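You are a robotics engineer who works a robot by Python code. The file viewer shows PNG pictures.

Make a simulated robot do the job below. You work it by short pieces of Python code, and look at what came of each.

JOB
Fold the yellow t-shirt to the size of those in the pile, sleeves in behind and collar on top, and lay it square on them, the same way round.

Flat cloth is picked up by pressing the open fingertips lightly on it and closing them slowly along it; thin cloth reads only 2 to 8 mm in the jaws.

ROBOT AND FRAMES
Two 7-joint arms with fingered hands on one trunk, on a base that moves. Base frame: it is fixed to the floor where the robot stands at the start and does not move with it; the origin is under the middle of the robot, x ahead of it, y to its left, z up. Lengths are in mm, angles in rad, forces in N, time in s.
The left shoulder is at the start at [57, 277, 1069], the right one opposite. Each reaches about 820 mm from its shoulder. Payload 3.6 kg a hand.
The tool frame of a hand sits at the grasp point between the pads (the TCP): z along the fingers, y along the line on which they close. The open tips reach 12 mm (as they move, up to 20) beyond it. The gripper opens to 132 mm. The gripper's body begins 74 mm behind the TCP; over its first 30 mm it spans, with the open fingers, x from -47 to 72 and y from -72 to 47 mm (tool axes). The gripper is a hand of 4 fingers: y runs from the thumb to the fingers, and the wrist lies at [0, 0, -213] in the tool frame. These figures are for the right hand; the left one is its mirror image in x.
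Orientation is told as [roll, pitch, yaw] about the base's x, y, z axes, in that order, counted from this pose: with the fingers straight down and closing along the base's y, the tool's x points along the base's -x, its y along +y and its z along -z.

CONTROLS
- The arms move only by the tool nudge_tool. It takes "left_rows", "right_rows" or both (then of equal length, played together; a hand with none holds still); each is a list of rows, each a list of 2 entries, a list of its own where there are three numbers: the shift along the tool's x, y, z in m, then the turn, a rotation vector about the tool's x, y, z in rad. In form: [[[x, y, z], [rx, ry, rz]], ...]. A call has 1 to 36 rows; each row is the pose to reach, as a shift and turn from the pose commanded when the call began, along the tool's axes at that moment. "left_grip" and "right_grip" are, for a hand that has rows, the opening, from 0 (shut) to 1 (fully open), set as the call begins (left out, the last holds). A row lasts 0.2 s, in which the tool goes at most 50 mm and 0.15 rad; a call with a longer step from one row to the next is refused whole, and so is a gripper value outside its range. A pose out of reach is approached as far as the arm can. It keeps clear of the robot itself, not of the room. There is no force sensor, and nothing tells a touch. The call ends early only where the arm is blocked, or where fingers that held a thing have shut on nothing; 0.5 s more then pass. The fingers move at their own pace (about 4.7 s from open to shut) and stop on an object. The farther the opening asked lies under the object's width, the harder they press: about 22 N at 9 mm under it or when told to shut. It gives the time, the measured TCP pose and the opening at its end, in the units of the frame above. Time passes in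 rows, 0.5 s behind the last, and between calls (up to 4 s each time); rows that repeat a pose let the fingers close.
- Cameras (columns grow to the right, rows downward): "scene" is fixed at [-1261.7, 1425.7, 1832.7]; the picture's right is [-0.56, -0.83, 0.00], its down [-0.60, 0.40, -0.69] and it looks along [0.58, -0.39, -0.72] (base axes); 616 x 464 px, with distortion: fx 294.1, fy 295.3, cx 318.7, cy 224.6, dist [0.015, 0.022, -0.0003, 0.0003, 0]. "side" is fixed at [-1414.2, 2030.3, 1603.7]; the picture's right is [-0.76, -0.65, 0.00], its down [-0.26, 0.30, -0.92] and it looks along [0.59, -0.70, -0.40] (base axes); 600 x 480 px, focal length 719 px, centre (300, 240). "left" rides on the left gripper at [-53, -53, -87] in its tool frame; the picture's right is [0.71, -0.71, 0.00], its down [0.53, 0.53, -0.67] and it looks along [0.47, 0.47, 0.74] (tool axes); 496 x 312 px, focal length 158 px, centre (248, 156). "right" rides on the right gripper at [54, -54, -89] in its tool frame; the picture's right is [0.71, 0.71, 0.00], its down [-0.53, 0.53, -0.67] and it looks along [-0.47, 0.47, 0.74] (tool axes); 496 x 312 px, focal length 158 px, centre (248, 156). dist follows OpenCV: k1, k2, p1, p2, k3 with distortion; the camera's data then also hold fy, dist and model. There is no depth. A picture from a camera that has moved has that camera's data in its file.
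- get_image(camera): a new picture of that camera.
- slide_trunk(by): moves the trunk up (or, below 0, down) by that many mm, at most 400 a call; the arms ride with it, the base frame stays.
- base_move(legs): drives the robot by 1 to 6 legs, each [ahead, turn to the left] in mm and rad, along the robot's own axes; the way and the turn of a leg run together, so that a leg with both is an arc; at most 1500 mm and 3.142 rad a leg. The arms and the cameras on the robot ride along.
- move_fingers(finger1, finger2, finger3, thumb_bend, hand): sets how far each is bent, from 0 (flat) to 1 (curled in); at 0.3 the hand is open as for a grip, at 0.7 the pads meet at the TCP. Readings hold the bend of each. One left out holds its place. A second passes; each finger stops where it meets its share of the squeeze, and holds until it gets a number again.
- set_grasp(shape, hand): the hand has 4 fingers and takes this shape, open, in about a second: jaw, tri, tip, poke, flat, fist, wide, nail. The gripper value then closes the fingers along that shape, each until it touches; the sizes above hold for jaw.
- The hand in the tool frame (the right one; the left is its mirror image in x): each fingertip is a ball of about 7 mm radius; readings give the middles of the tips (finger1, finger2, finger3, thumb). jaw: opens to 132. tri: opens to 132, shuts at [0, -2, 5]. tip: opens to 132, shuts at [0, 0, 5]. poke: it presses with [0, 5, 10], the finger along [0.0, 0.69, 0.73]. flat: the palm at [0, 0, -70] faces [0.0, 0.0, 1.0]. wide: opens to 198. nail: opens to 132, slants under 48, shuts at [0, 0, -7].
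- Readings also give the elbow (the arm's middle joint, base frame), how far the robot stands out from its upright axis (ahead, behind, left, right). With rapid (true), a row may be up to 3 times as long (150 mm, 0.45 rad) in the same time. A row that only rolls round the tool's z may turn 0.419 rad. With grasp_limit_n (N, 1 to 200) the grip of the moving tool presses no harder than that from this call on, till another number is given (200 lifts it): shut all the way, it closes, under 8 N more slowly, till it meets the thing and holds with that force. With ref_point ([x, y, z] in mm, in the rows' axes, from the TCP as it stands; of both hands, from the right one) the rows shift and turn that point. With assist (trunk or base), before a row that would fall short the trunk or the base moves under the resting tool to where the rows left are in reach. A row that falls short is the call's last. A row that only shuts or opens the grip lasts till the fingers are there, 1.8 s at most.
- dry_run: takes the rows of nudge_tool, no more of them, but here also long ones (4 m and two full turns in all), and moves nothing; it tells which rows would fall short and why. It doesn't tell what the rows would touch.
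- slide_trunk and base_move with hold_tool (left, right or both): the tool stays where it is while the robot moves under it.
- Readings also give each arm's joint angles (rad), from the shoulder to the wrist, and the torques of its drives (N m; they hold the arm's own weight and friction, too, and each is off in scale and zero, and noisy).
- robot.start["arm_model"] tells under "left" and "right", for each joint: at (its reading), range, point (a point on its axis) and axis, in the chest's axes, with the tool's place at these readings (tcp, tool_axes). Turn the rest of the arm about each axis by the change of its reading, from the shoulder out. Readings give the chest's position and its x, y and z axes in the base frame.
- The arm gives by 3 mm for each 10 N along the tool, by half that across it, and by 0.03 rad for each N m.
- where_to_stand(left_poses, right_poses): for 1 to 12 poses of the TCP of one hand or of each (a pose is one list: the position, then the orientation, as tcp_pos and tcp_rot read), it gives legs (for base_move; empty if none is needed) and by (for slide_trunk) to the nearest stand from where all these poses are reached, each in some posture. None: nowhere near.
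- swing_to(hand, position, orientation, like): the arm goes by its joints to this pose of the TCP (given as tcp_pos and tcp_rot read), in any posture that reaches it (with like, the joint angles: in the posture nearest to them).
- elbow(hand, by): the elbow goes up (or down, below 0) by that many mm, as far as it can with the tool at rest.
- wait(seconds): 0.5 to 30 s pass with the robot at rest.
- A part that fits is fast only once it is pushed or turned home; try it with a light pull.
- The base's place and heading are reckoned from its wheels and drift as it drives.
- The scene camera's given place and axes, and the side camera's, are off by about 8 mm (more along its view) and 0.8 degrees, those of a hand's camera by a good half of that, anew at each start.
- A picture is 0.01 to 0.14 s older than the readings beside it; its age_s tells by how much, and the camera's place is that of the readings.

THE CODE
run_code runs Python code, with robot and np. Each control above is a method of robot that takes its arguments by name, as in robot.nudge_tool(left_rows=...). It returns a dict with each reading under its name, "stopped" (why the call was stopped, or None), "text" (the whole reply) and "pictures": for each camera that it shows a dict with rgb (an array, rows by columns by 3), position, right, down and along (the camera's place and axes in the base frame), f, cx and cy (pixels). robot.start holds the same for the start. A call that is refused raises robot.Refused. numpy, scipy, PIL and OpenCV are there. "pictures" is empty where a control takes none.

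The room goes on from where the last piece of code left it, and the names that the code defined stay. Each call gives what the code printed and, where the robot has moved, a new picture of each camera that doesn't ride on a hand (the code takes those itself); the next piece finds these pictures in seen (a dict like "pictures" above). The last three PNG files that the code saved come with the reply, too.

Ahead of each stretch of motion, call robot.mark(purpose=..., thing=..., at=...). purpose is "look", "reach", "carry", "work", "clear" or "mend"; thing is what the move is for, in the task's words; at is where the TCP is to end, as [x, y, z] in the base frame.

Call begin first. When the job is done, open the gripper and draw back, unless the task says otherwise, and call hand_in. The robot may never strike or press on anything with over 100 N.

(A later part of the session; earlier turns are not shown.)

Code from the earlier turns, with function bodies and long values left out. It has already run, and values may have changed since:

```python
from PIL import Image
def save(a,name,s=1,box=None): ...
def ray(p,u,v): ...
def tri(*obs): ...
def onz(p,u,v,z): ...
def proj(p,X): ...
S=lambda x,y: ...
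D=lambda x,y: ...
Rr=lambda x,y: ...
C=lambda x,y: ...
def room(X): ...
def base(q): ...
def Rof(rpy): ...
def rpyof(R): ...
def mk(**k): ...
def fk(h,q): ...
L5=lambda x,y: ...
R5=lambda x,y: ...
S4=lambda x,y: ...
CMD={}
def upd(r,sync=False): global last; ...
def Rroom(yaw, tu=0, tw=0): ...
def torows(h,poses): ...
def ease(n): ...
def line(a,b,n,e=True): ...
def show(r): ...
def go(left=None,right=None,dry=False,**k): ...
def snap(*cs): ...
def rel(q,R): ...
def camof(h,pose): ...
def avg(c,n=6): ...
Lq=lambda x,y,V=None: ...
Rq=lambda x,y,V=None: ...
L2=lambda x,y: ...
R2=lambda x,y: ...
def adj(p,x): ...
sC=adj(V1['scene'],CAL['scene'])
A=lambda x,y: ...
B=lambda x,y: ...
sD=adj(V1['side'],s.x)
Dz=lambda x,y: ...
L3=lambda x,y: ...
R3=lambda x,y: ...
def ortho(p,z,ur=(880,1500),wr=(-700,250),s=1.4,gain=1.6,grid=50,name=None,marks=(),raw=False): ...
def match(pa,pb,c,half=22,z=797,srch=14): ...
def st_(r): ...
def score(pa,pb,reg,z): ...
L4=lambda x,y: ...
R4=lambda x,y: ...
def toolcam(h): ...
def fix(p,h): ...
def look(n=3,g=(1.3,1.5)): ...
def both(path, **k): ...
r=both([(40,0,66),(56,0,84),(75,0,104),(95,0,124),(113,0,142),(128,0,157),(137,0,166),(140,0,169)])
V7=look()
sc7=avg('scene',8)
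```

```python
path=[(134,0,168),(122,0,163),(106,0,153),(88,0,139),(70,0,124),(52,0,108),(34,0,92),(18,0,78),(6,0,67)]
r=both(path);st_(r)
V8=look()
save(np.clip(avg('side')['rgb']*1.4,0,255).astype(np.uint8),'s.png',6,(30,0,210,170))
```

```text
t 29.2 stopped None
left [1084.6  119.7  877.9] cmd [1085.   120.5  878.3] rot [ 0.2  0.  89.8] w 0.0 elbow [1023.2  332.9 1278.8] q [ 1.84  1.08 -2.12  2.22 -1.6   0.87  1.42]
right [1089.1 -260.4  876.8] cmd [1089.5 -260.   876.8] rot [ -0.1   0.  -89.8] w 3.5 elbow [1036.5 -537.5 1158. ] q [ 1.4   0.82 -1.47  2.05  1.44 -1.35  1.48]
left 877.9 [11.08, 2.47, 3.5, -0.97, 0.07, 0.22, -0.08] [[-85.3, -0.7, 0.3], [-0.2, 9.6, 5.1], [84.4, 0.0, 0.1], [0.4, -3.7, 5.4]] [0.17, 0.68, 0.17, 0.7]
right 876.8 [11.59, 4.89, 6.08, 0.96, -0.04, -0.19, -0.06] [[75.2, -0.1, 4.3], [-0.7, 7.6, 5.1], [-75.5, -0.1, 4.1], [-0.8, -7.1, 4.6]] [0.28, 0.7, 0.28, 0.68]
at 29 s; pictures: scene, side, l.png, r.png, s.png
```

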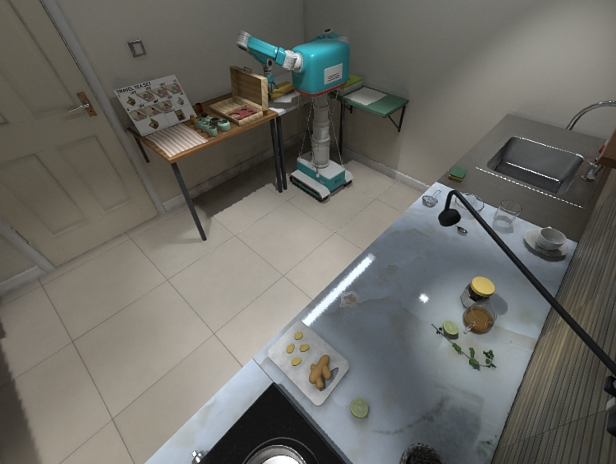

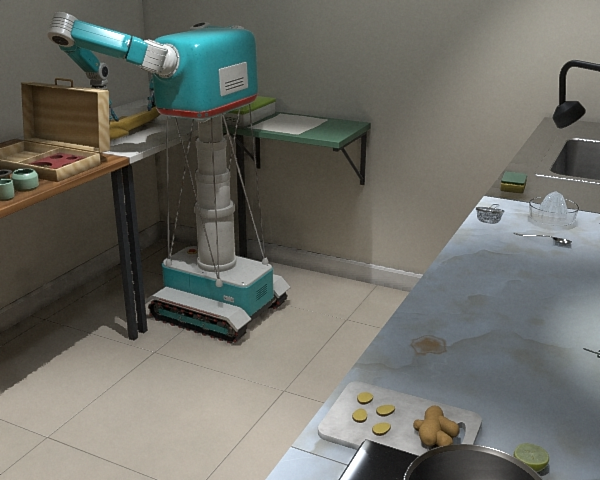

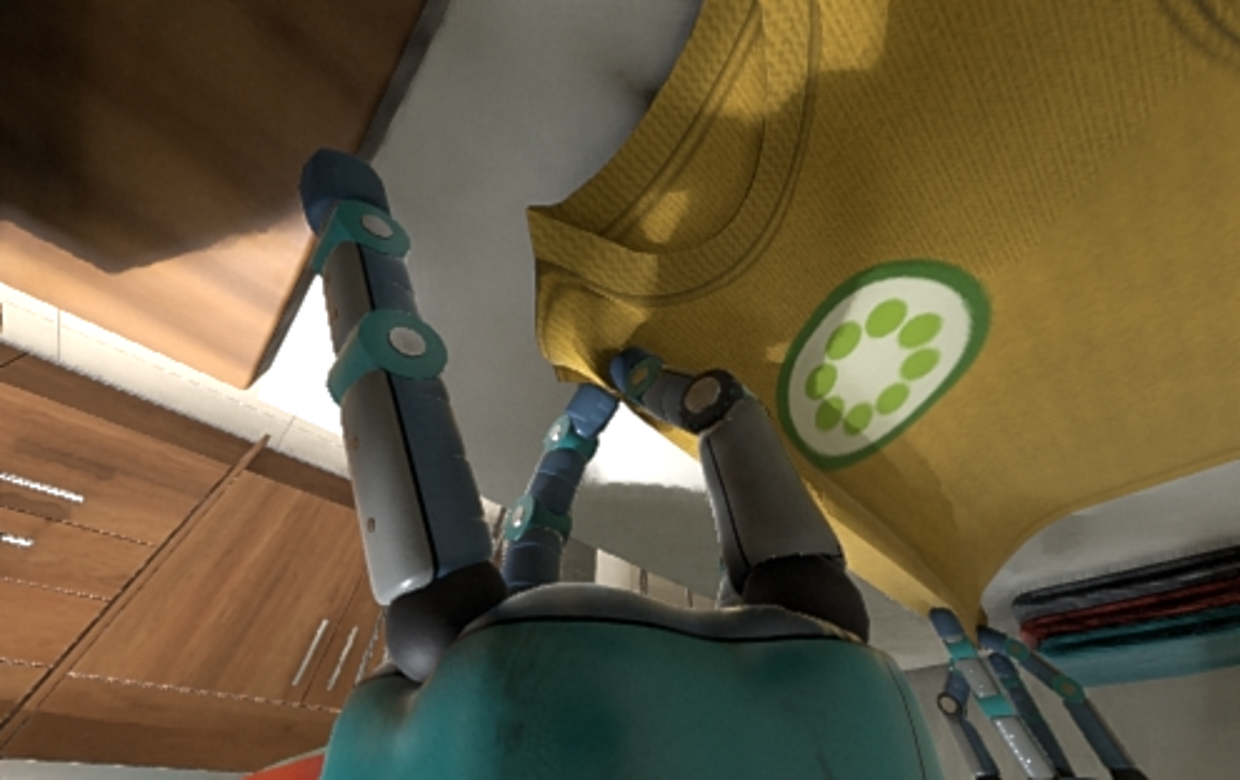

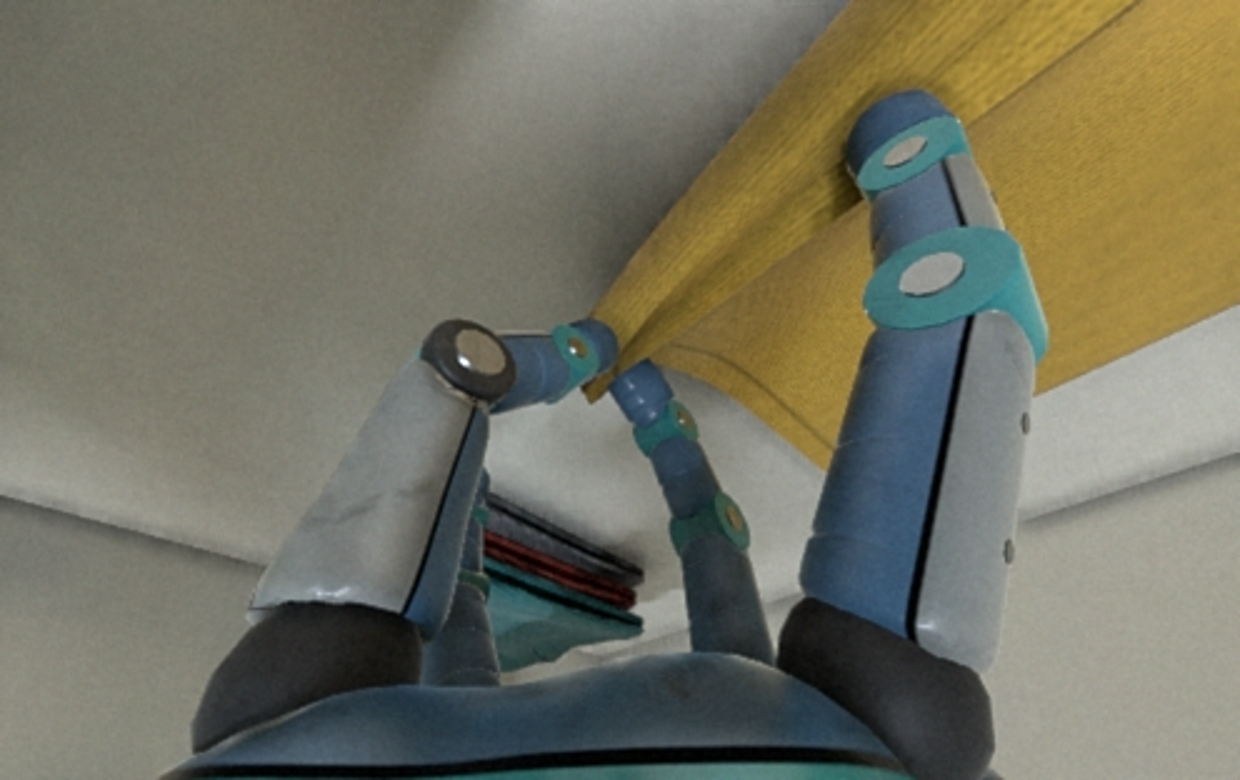

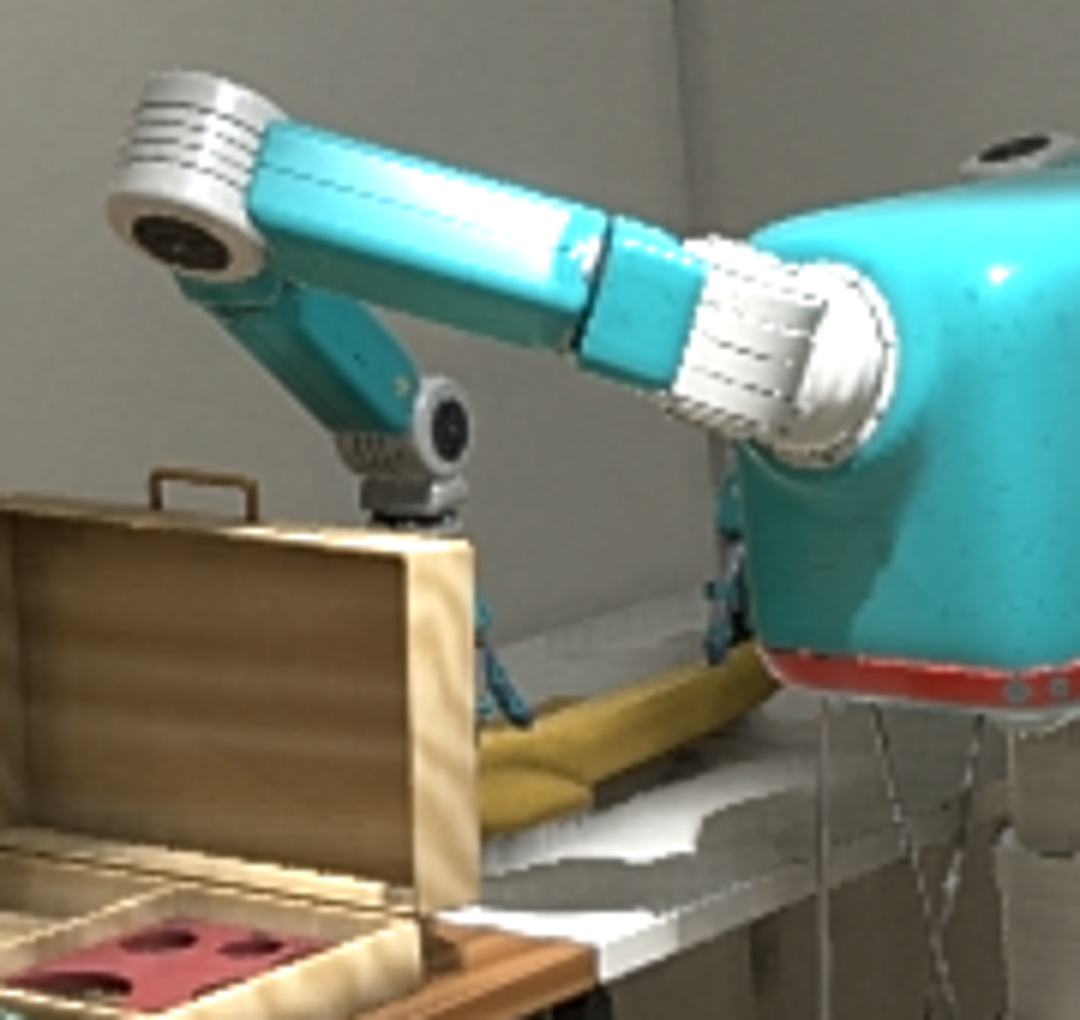

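```python
def plane(o1,o2):
    c,d1=ray(*o1);_,d2=ray(*o2);n=np.cross(d1,d2);return n/np.linalg.norm(n),c
def hit(o,pl):
    c,d=ray(*o);n,c2=pl;return room(c+d*((c2-c)@n)/(d@n))
pl=plane((V8['right'],640/2.5,255/2.5),(V8['right'],850/2.5,0))
for q in [(595,785),(680,748),(740,712),(778,688)]:print(hit((sD,30+q[0]/6,q[1]/6),pl))
print((proj(sD,base([[1085,-100,800],[1085,-100,820],[1065,-100,800],[1089,-260,872]]))-[30,0])*6)
ortho(V8['left'],800,wr=(-450,280),s=1.5,name='a.png')
```

```text
[1.0579e+03 6.0000e-01 8.1650e+02]
[1074.3 -115.1  814.1]
[1083.5 -198.9  820.8]
[1089.2 -253.5  826.1]
[[656.18388965 770.46679817]
 [653.78993664 743.20683058]
 [678.61684585 773.76704639]
 [778.66710158 625.55960036]]
at 29 s; pictures: a.png
```

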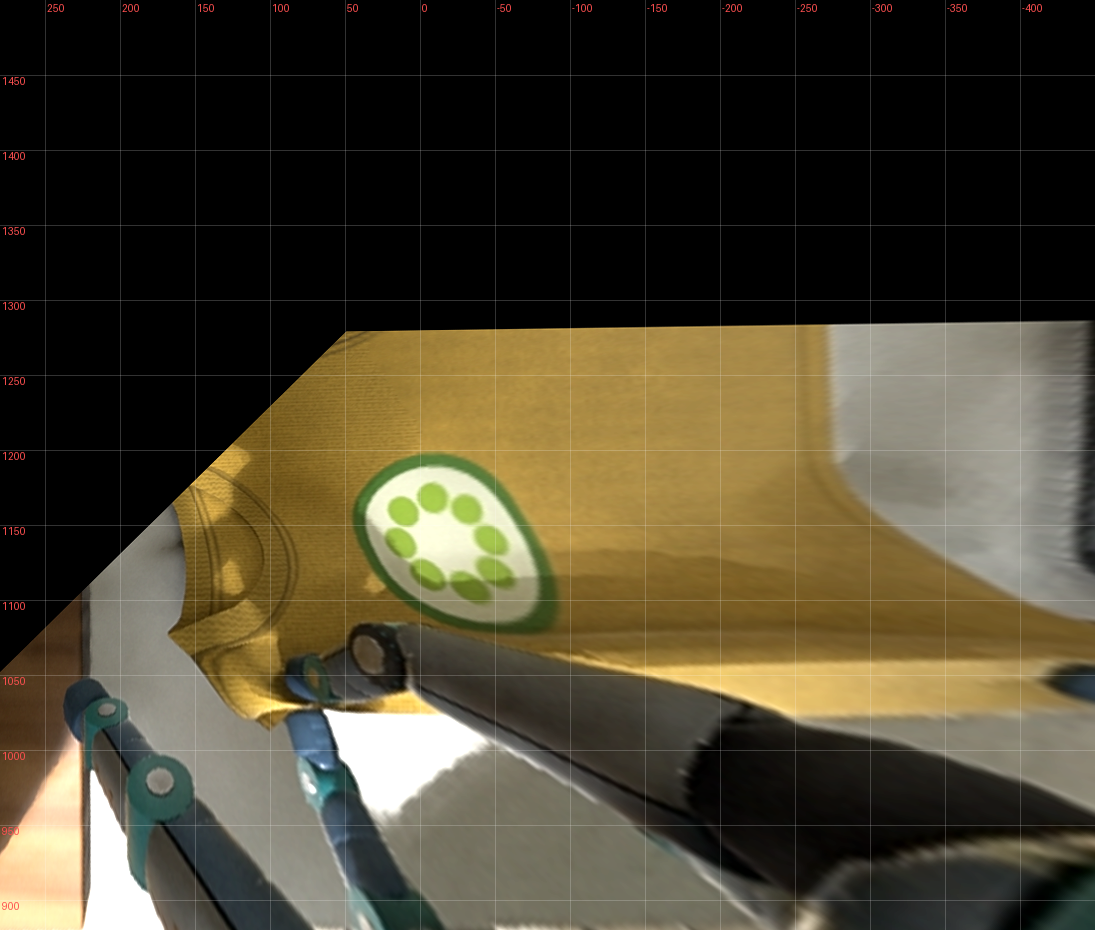

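```python
path=[(2,0,56),(-4,0,45),(-14,0,37),(-27,0,30),(-40,0,22),(-51,0,15),(-58,0,11),(-61,0,9)]
r=both(path);st_(r)
V9=look()
save(np.clip(avg('side')['rgb']*1.4,0,255).astype(np.uint8),'s.png',6,(30,0,210,170))
```

```text
t 31.2 stopped None
left [1017.9  120.4  820.5] cmd [1018.   120.5  820.3] rot [ 0.3  0.  89.8] w 0.0 elbow [1038.3  331.  1232.2] q [ 1.68  1.02 -2.17  2.38 -2.    0.86  1.78]
right [1023.1 -260.3  818.4] cmd [1022.5 -260.   818.8] rot [ -0.1   0.1 -89.7] w 3.5 elbow [1032.3 -537.3 1116. ] q [ 1.28  0.78 -1.58  2.21  1.21 -1.31  1.7 ]
left 820.5 [10.03, 3.47, 2.46, 0.69, 0.06, 0.1, -0.07] [[-85.3, -0.7, 0.3], [-0.2, 9.6, 5.1], [84.4, 0.0, 0.1], [0.4, -3.7, 5.4]] [0.17, 0.68, 0.17, 0.7]
right 818.4 [10.04, 4.05, 5.01, 1.97, 0.05, -0.19, -0.1] [[75.2, -0.1, 4.3], [-0.7, 7.6, 5.1], [-75.5, -0.1, 4.1], [-0.8, -7.1, 4.6]] [0.28, 0.7, 0.28, 0.68]
at 31 s; pictures: scene, side, l.png, r.png, s.png
```

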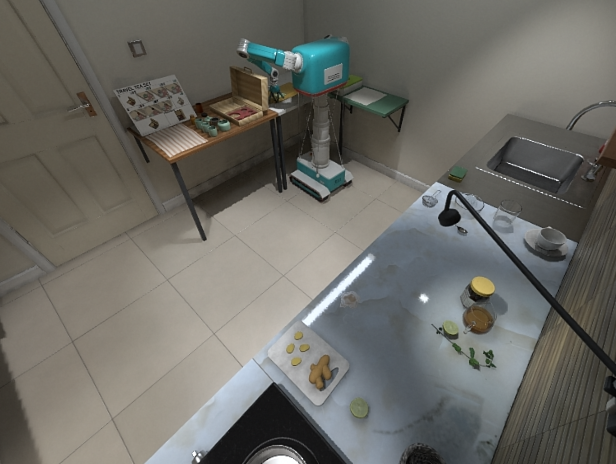

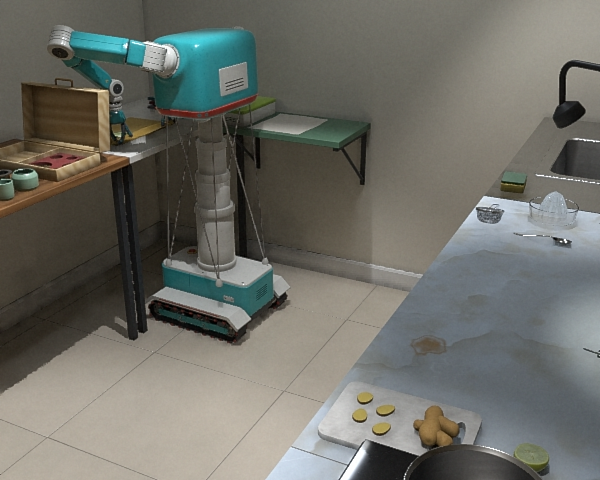

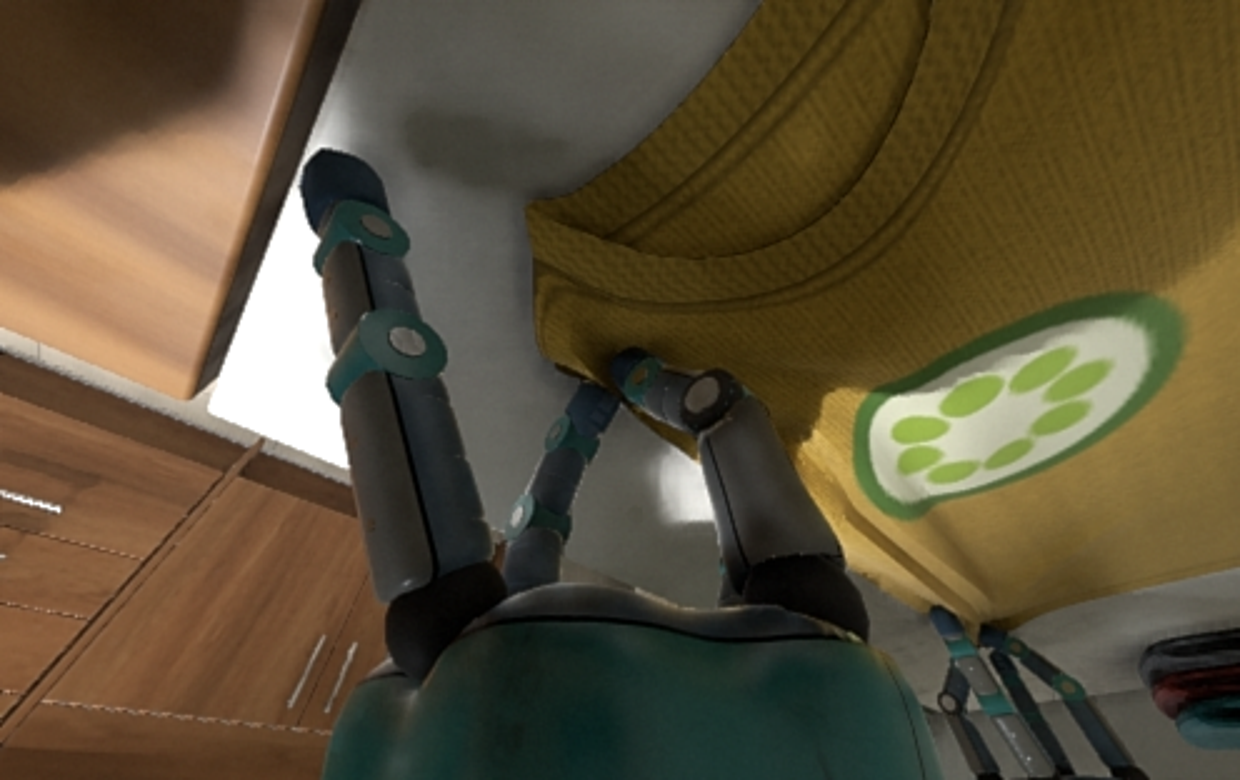

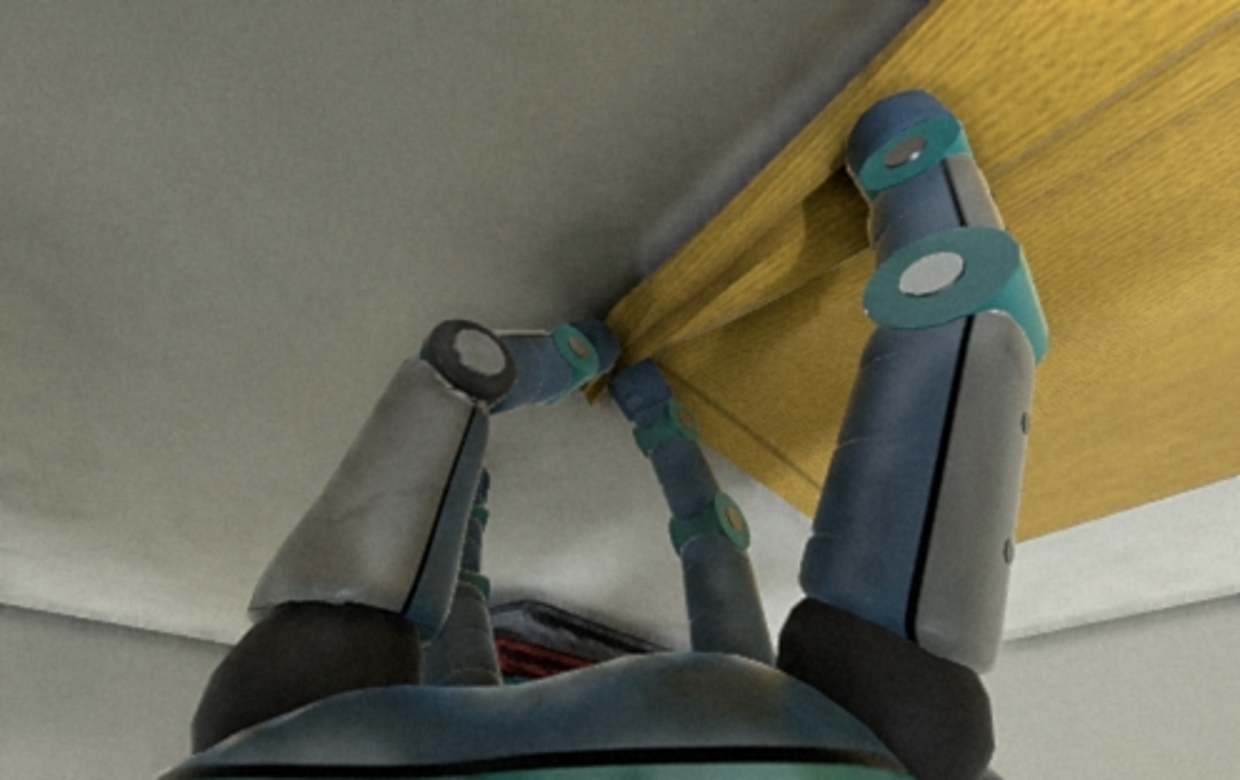

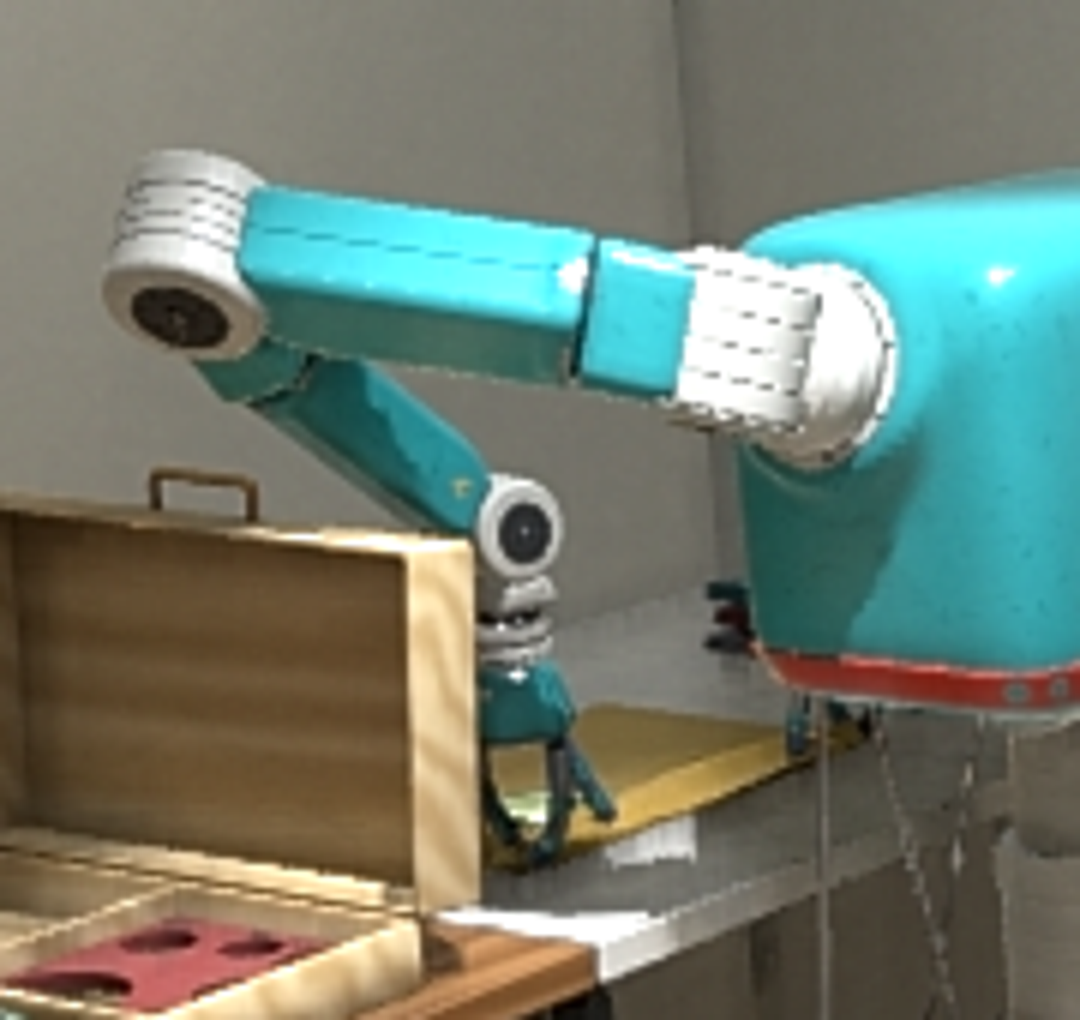

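```python
a=ortho(V9['left'],803,ur=(930,1220),wr=(-320,200),s=2.2);b=ortho(V9['right'],803,ur=(930,1220),wr=(-320,200),s=2.2,gain=1.9)
im=Image.new('RGB',(a.width,a.height*2));im.paste(a,(0,0));im.paste(b,(0,a.height));im.save('a.png')
save(np.clip(avg('side',10)['rgb']*1.6,0,255).astype(np.uint8),'s.png',14,(105,110,185,155))
p=avg('left',8);save(np.clip(p['rgb']*1.5,0,255).astype(np.uint8),'b.png',7,(260,140,420,280))
```

```text
at 31 s; pictures: a.png, s.png, b.png
```

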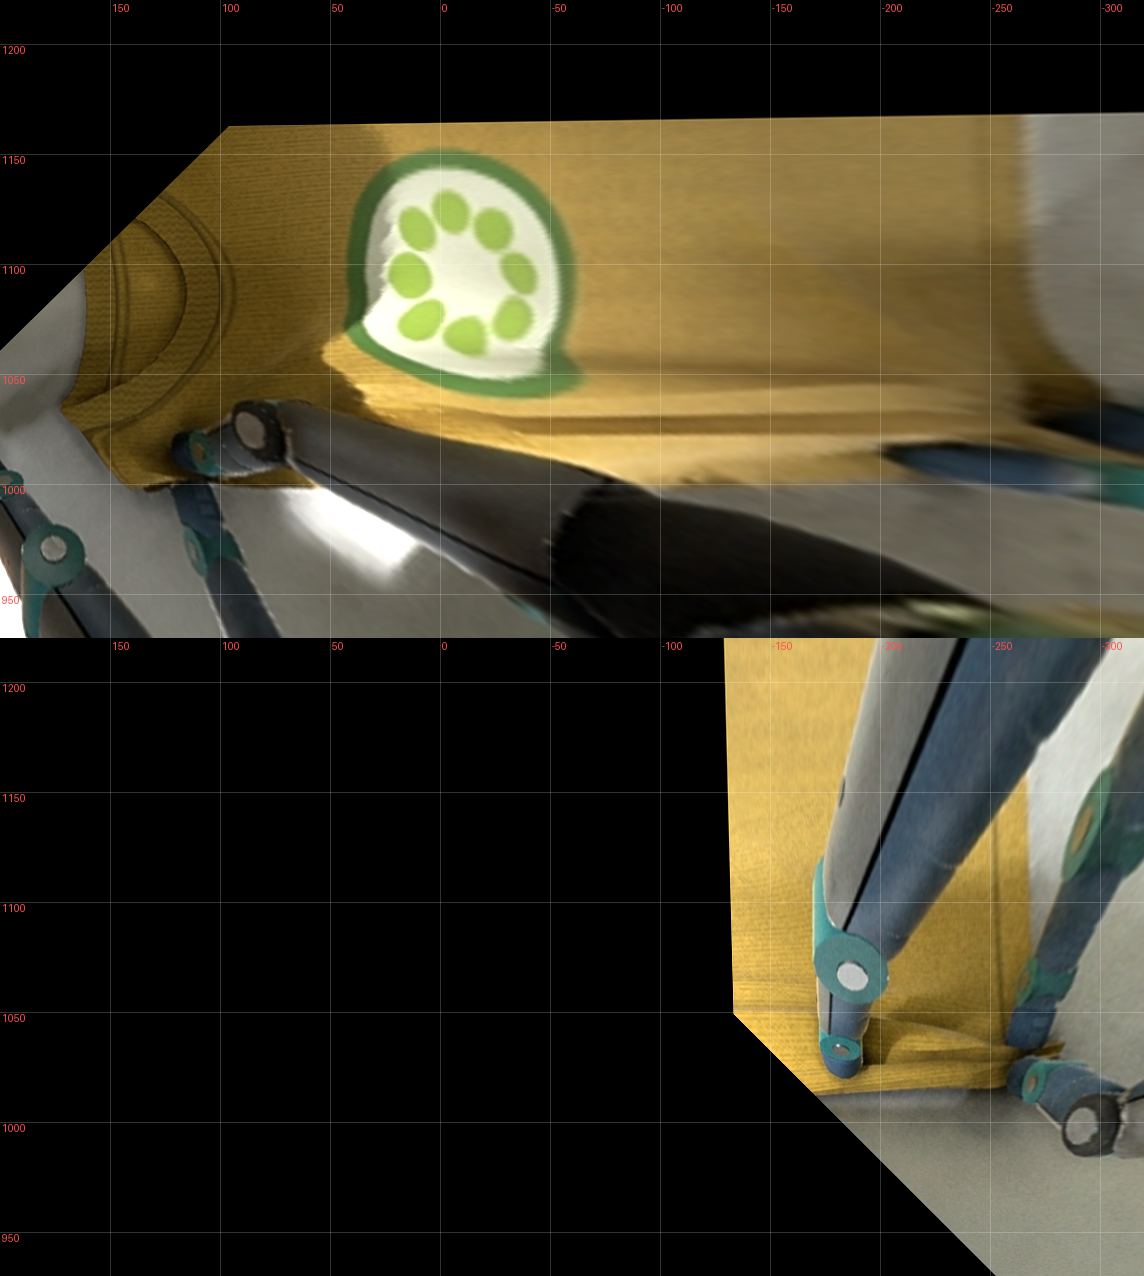

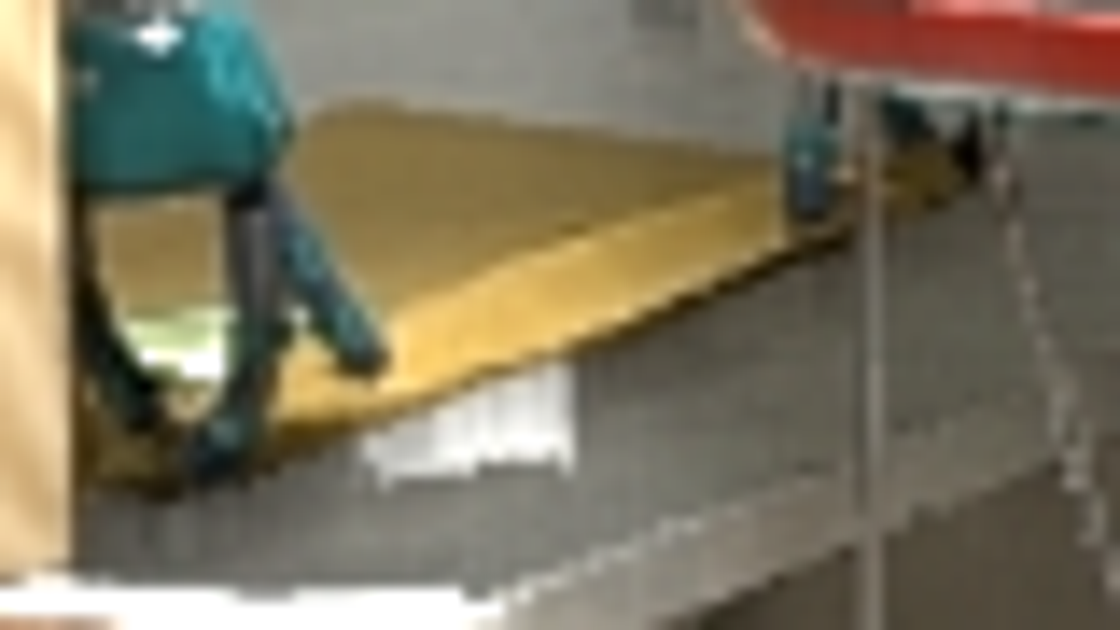

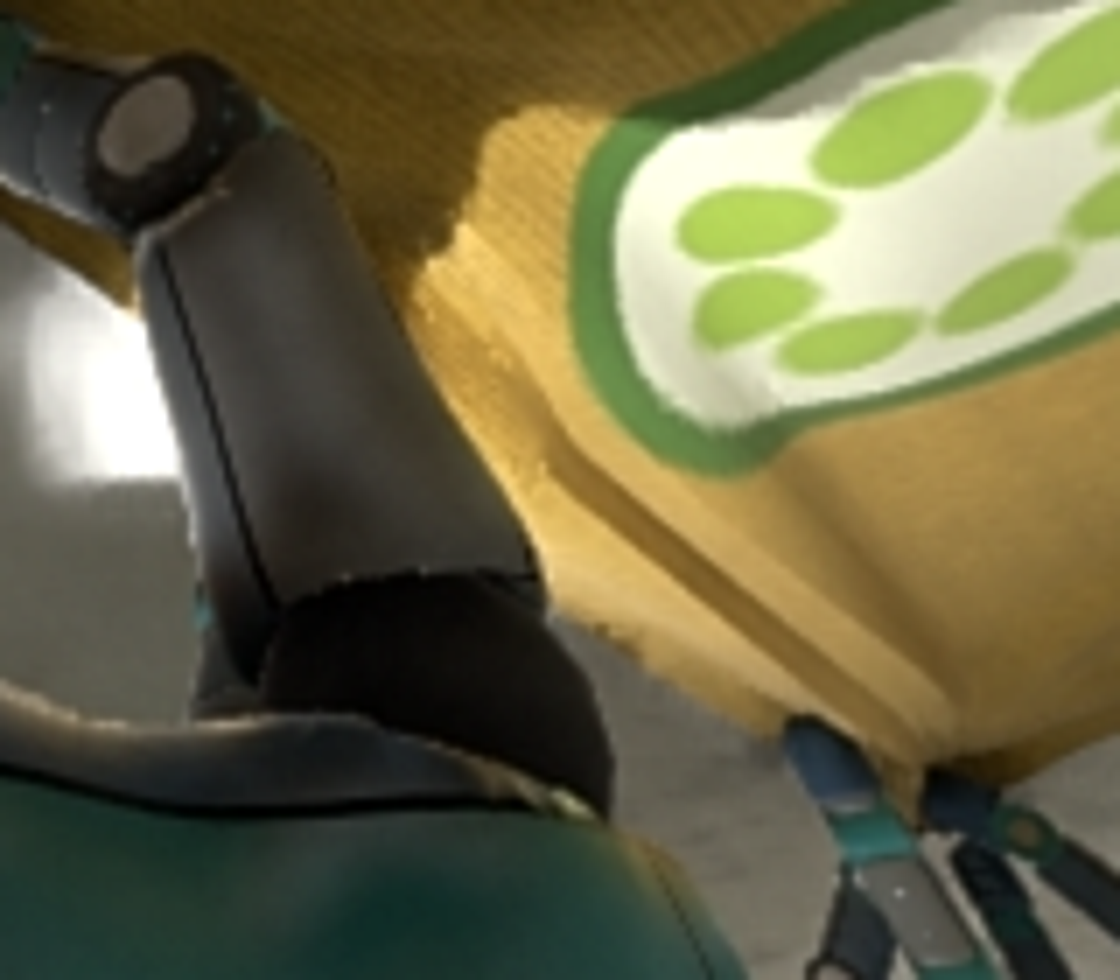

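```python
robot.mark(purpose='clear',thing='yellow t-shirt, near fold',at=list(base([1012,121,850])))
r=both([(-62,0,9),(-65,0,10),(-68,0,13),(-70,0,18),(-70,0,26),(-68,0,38)],left_grip=0.35,right_grip=0.35);st_(r)
robot.mark(purpose='reach',thing='yellow t-shirt, far side fold line',at=list(base([1187,121,815])))
r=both([(-58,0,58),(-35,0,82),(-2,0,100),(35,0,110),(70,0,112),(95,0,110),(106,0,107)]);st_(r)
V10=look()
ortho(V10['left'],802,ur=(930,1400),wr=(-320,230),s=2,name='a.png');
```

```text
t 33.7 stopped None
left [1011.8  120.5  849.2] cmd [1011.   120.5  849.3] rot [ 0.3  0.  89.8] w 47.6 elbow [1028.2  336.7 1256. ] q [ 1.76  1.07 -2.17  2.44 -1.93  0.87  1.77]
right [1016.  -260.2  847.5] cmd [1015.5 -260.   847.8] rot [ -0.1   0.  -89.8] w 46.0 elbow [1032.6 -540.5 1132.1] q [ 1.33  0.81 -1.54  2.28  1.27 -1.35  1.73]
left 849.2 [9.88, 1.98, 2.93, 0.27, 0.08, -0.06, -0.09] [[-92.3, 0.7, -5.3], [-0.2, 29.5, 4.7], [92.1, 0.4, -6.5], [0.5, -30.3, 4.8]] [0.08, 0.56, 0.09, 0.56]
right 847.5 [9.97, 3.5, 5.33, 1.9, -0.15, -0.03, -0.03] [[96.1, -0.3, -9.3], [-0.4, 29.7, 6.1], [-95.3, 0.0, -10.9], [-0.4, -30.5, 5.4]] [0.06, 0.56, 0.05, 0.56]
t 35.6 stopped None
left [1185.5  120.7  918. ] cmd [1185.   120.5  918.3] rot [ 0.1 -0.2 89.8] w 47.6 elbow [1031.9  314.2 1284.9] q [ 1.87  1.02 -2.04  1.84 -1.27  0.99  1.02]
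right [1189.2 -260.4  916.2] cmd [1189.5 -260.   916.8] rot [ -0.1   0.  -89.7] w 46.0 elbow [1049.6 -509.7 1176. ] q [ 1.48  0.75 -1.41  1.66  1.59 -1.41  1.16]
left 918.0 [13.37, 3.33, 3.96, -1.63, -0.1, -0.09, 0.02] [[-92.3, 0.7, -5.3], [-0.2, 29.5, 4.7], [92.1, 0.4, -6.5], [0.5, -30.3, 4.8]] [0.08, 0.56, 0.09, 0.56]
right 916.2 [12.67, 5.16, 6.34, 0.97, -0.22, 0.05, 0.03] [[96.1, -0.3, -9.3], [-0.4, 29.7, 6.1], [-95.3, 0.0, -10.9], [-0.4, -30.5, 5.4]] [0.06, 0.56, 0.05, 0.56]
at 36 s; pictures: scene, side, l.png, r.png, a.png
```

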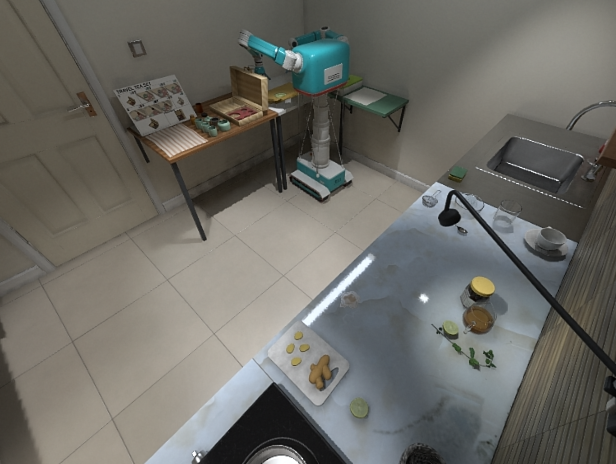

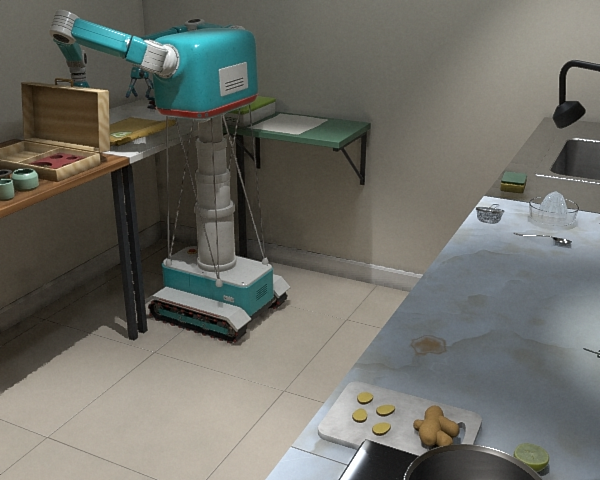

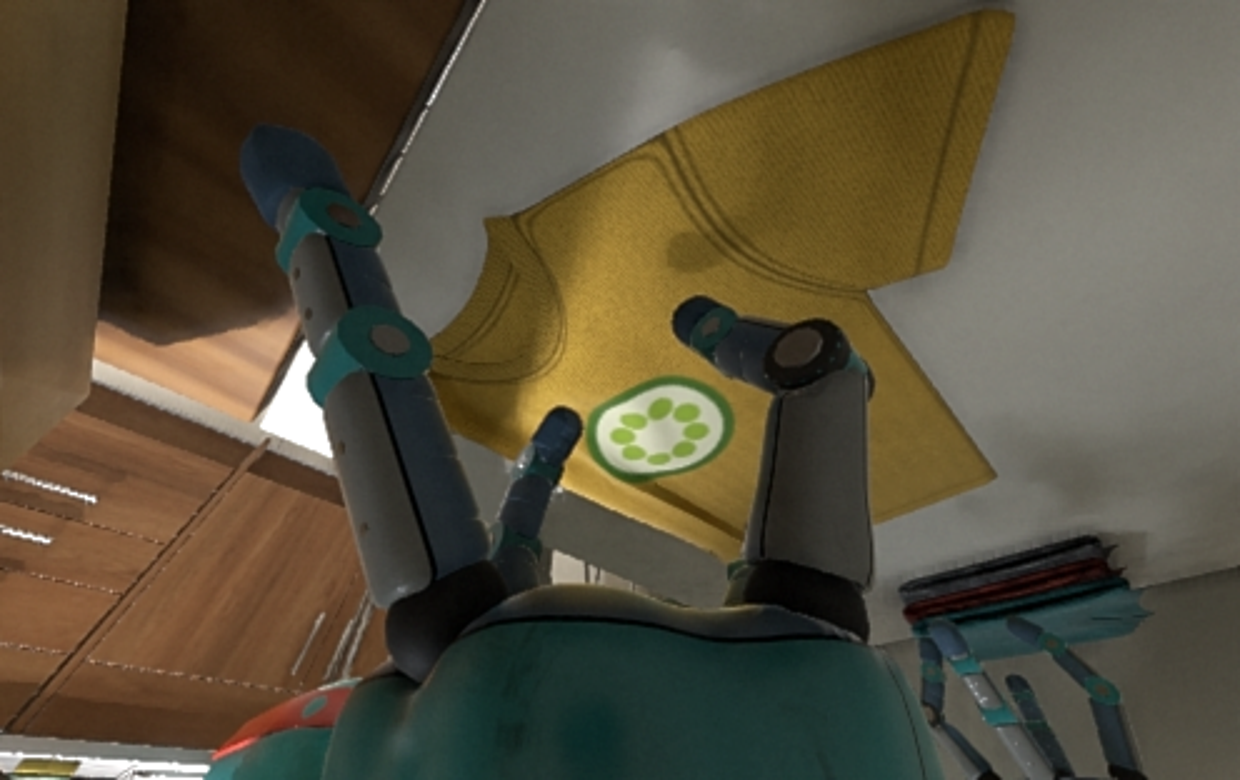

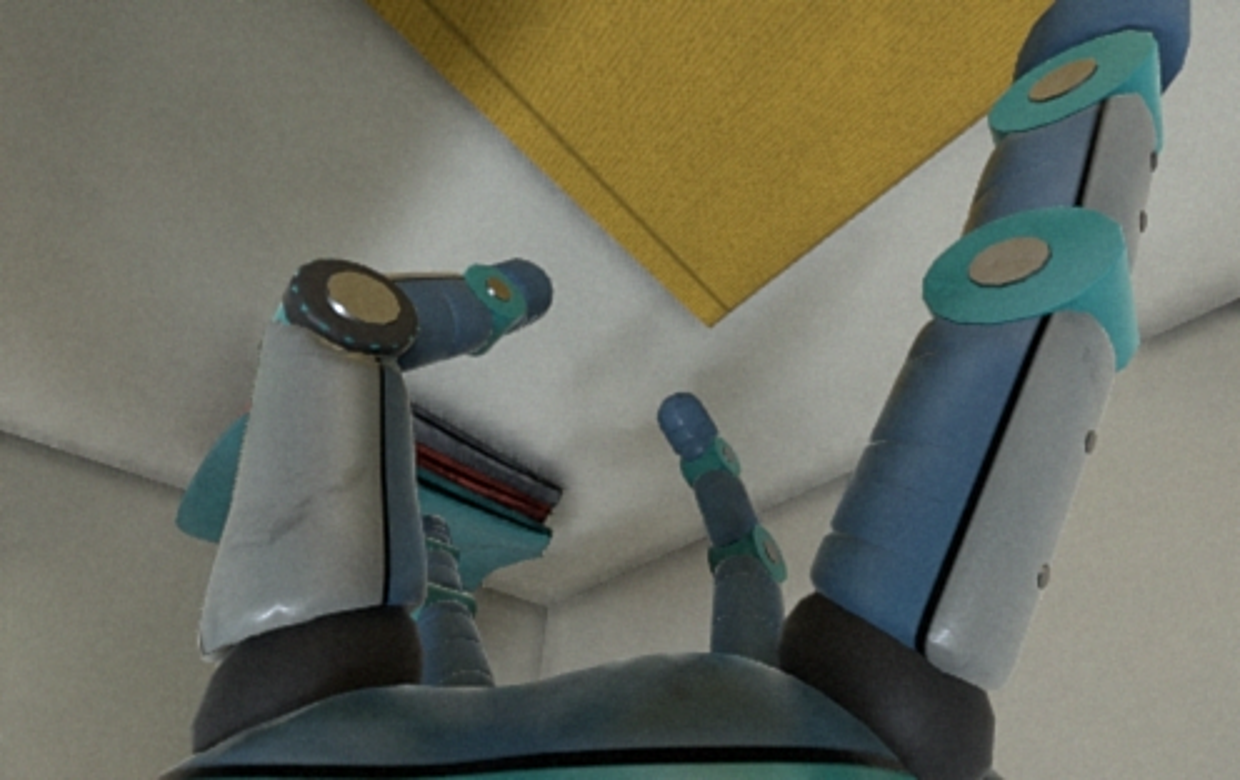

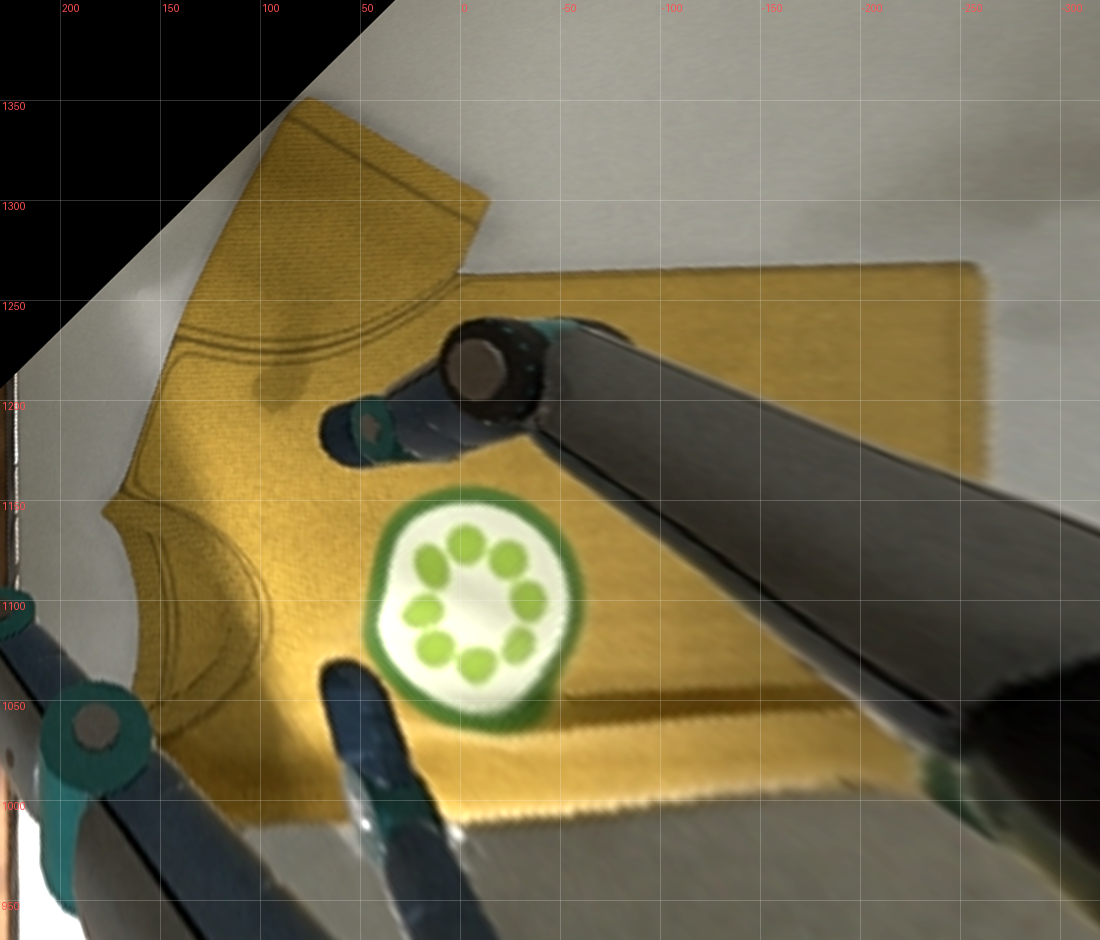

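```python
save(np.clip(avg('side',10)['rgb']*1.6,0,255).astype(np.uint8),'s.png',14,(105,105,185,155))
ortho(V10['right'],800,ur=(1050,1350),wr=(-350,-50),s=3,name='b.png',gain=1.8);
p=avg('left',8);save(np.clip(p['rgb']*1.5,0,255).astype(np.uint8),'c.png',7,(160,110,320,250))
```

```text
at 36 s; pictures: s.png, b.png, c.png
```

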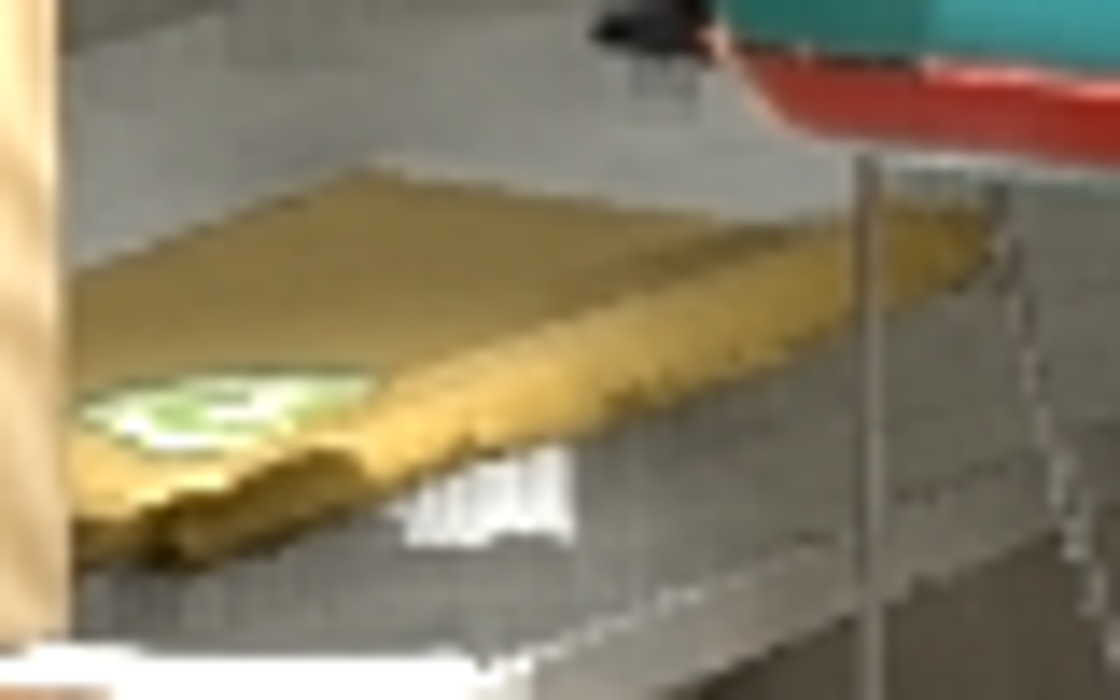

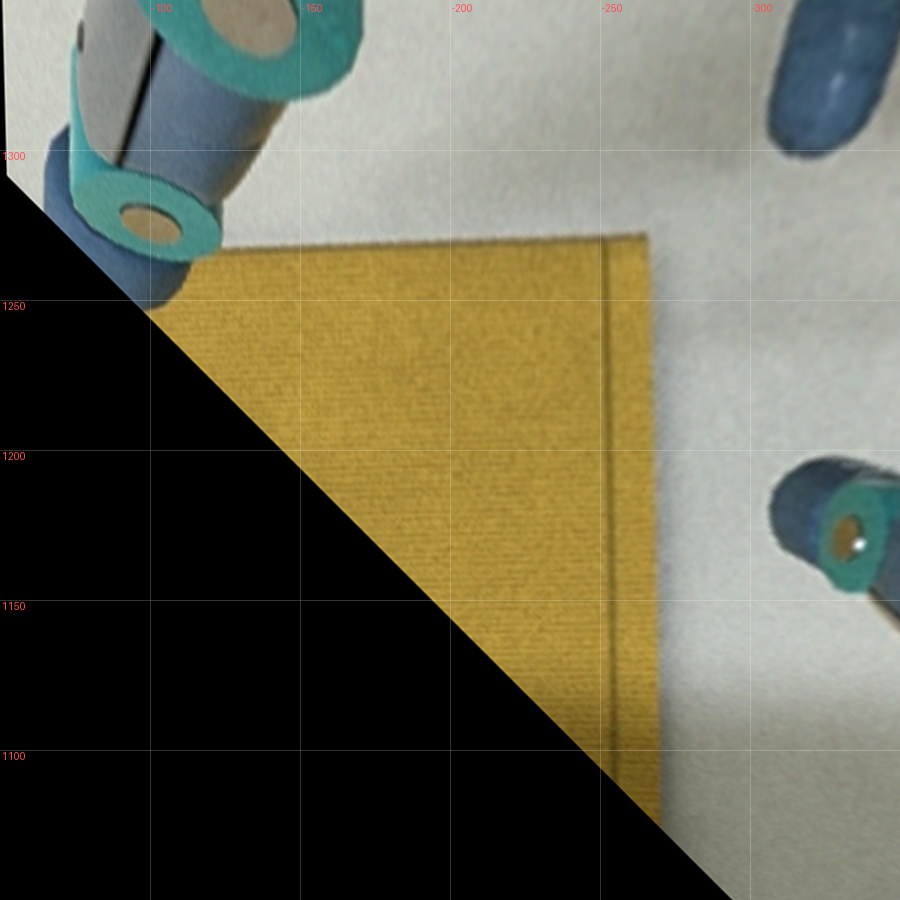

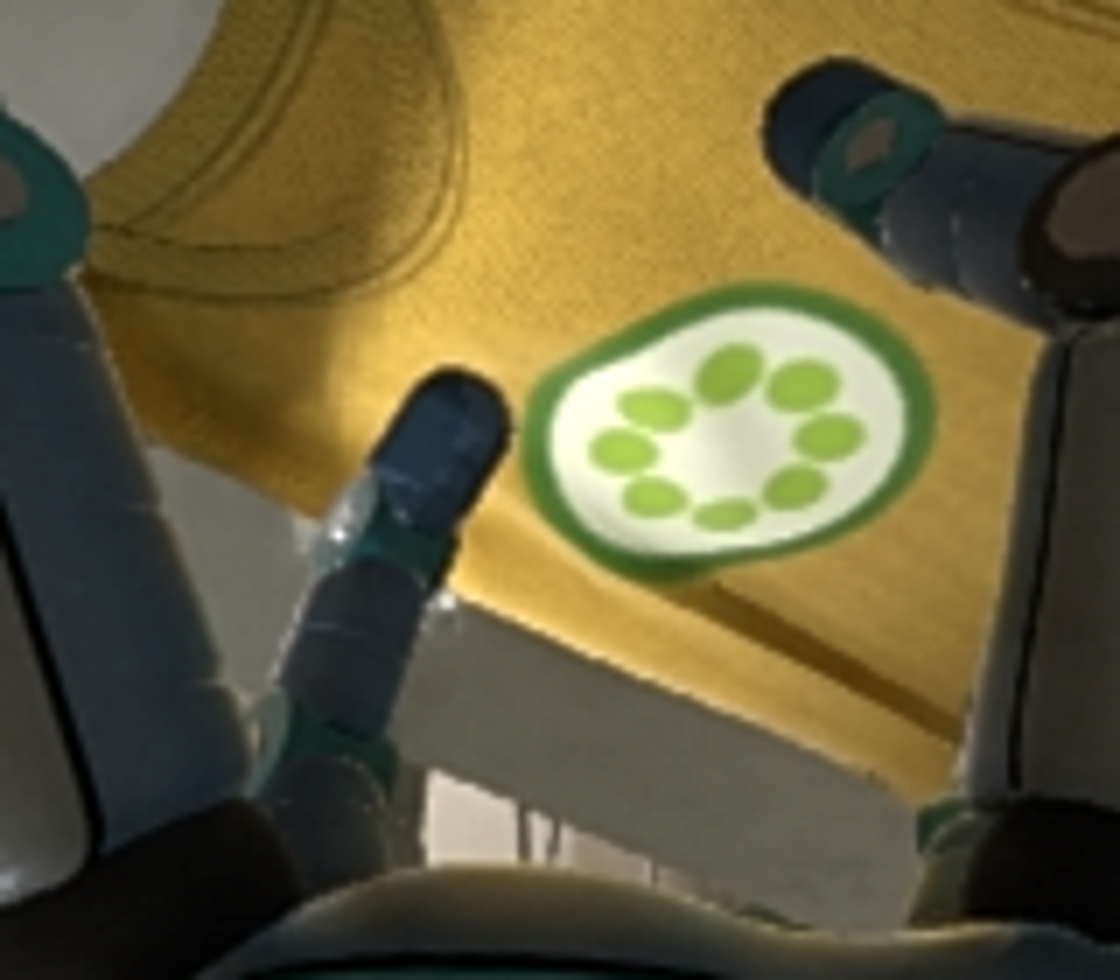

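```python
gl=np.array([1186,129,811.]);gr=np.array([1202,-252,809.3])
RL=Rroom(92);RR=Rroom(-88)
l=line(CMD['left'],(base(gl+[0,0,10]),RL),5)+[(base(gl+[0,0,3]),RL),(base(gl),RL)]
r_=line(CMD['right'],(base(gr+[0,0,10]),RR),5)+[(base(gr+[0,0,3]),RR),(base(gr),RR)]
r=go(l,r_);st_(r)
V11=look()
```

```text
t 37.4 stopped None
left [1186.9  128.6  813.5] cmd [1186.  129.  811.] rot [-0.1  0.1 92.1] w 48.4 elbow [1057.5  300.5 1221.9] q [ 1.66  0.9  -2.09  1.73 -1.43  0.82  1.1 ]
right [1202.4 -252.1  811.7] cmd [1202.  -252.   809.3] rot [  0.1   0.  -87.8] w 46.8 elbow [1055.2 -484.2 1115.9] q [ 1.34  0.61 -1.5   1.48  1.45 -1.26  1.08]
left 813.5 [11.22, 2.74, 2.72, -0.48, 0.07, -0.3, 0.01] [[-92.3, 0.7, -5.3], [-0.2, 29.5, 4.7], [92.1, 0.4, -6.5], [0.5, -30.3, 4.8]] [0.08, 0.56, 0.09, 0.56]
right 811.7 [10.7, 3.78, 3.98, 1.4, 0.1, 0.04, -0.08] [[96.1, -0.3, -9.3], [-0.7, 30.9, 5.5], [-95.3, 0.0, -10.9], [0.2, -29.0, 4.9]] [0.06, 0.56, 0.05, 0.56]
at 37 s; pictures: scene, side, l.png, r.png
```

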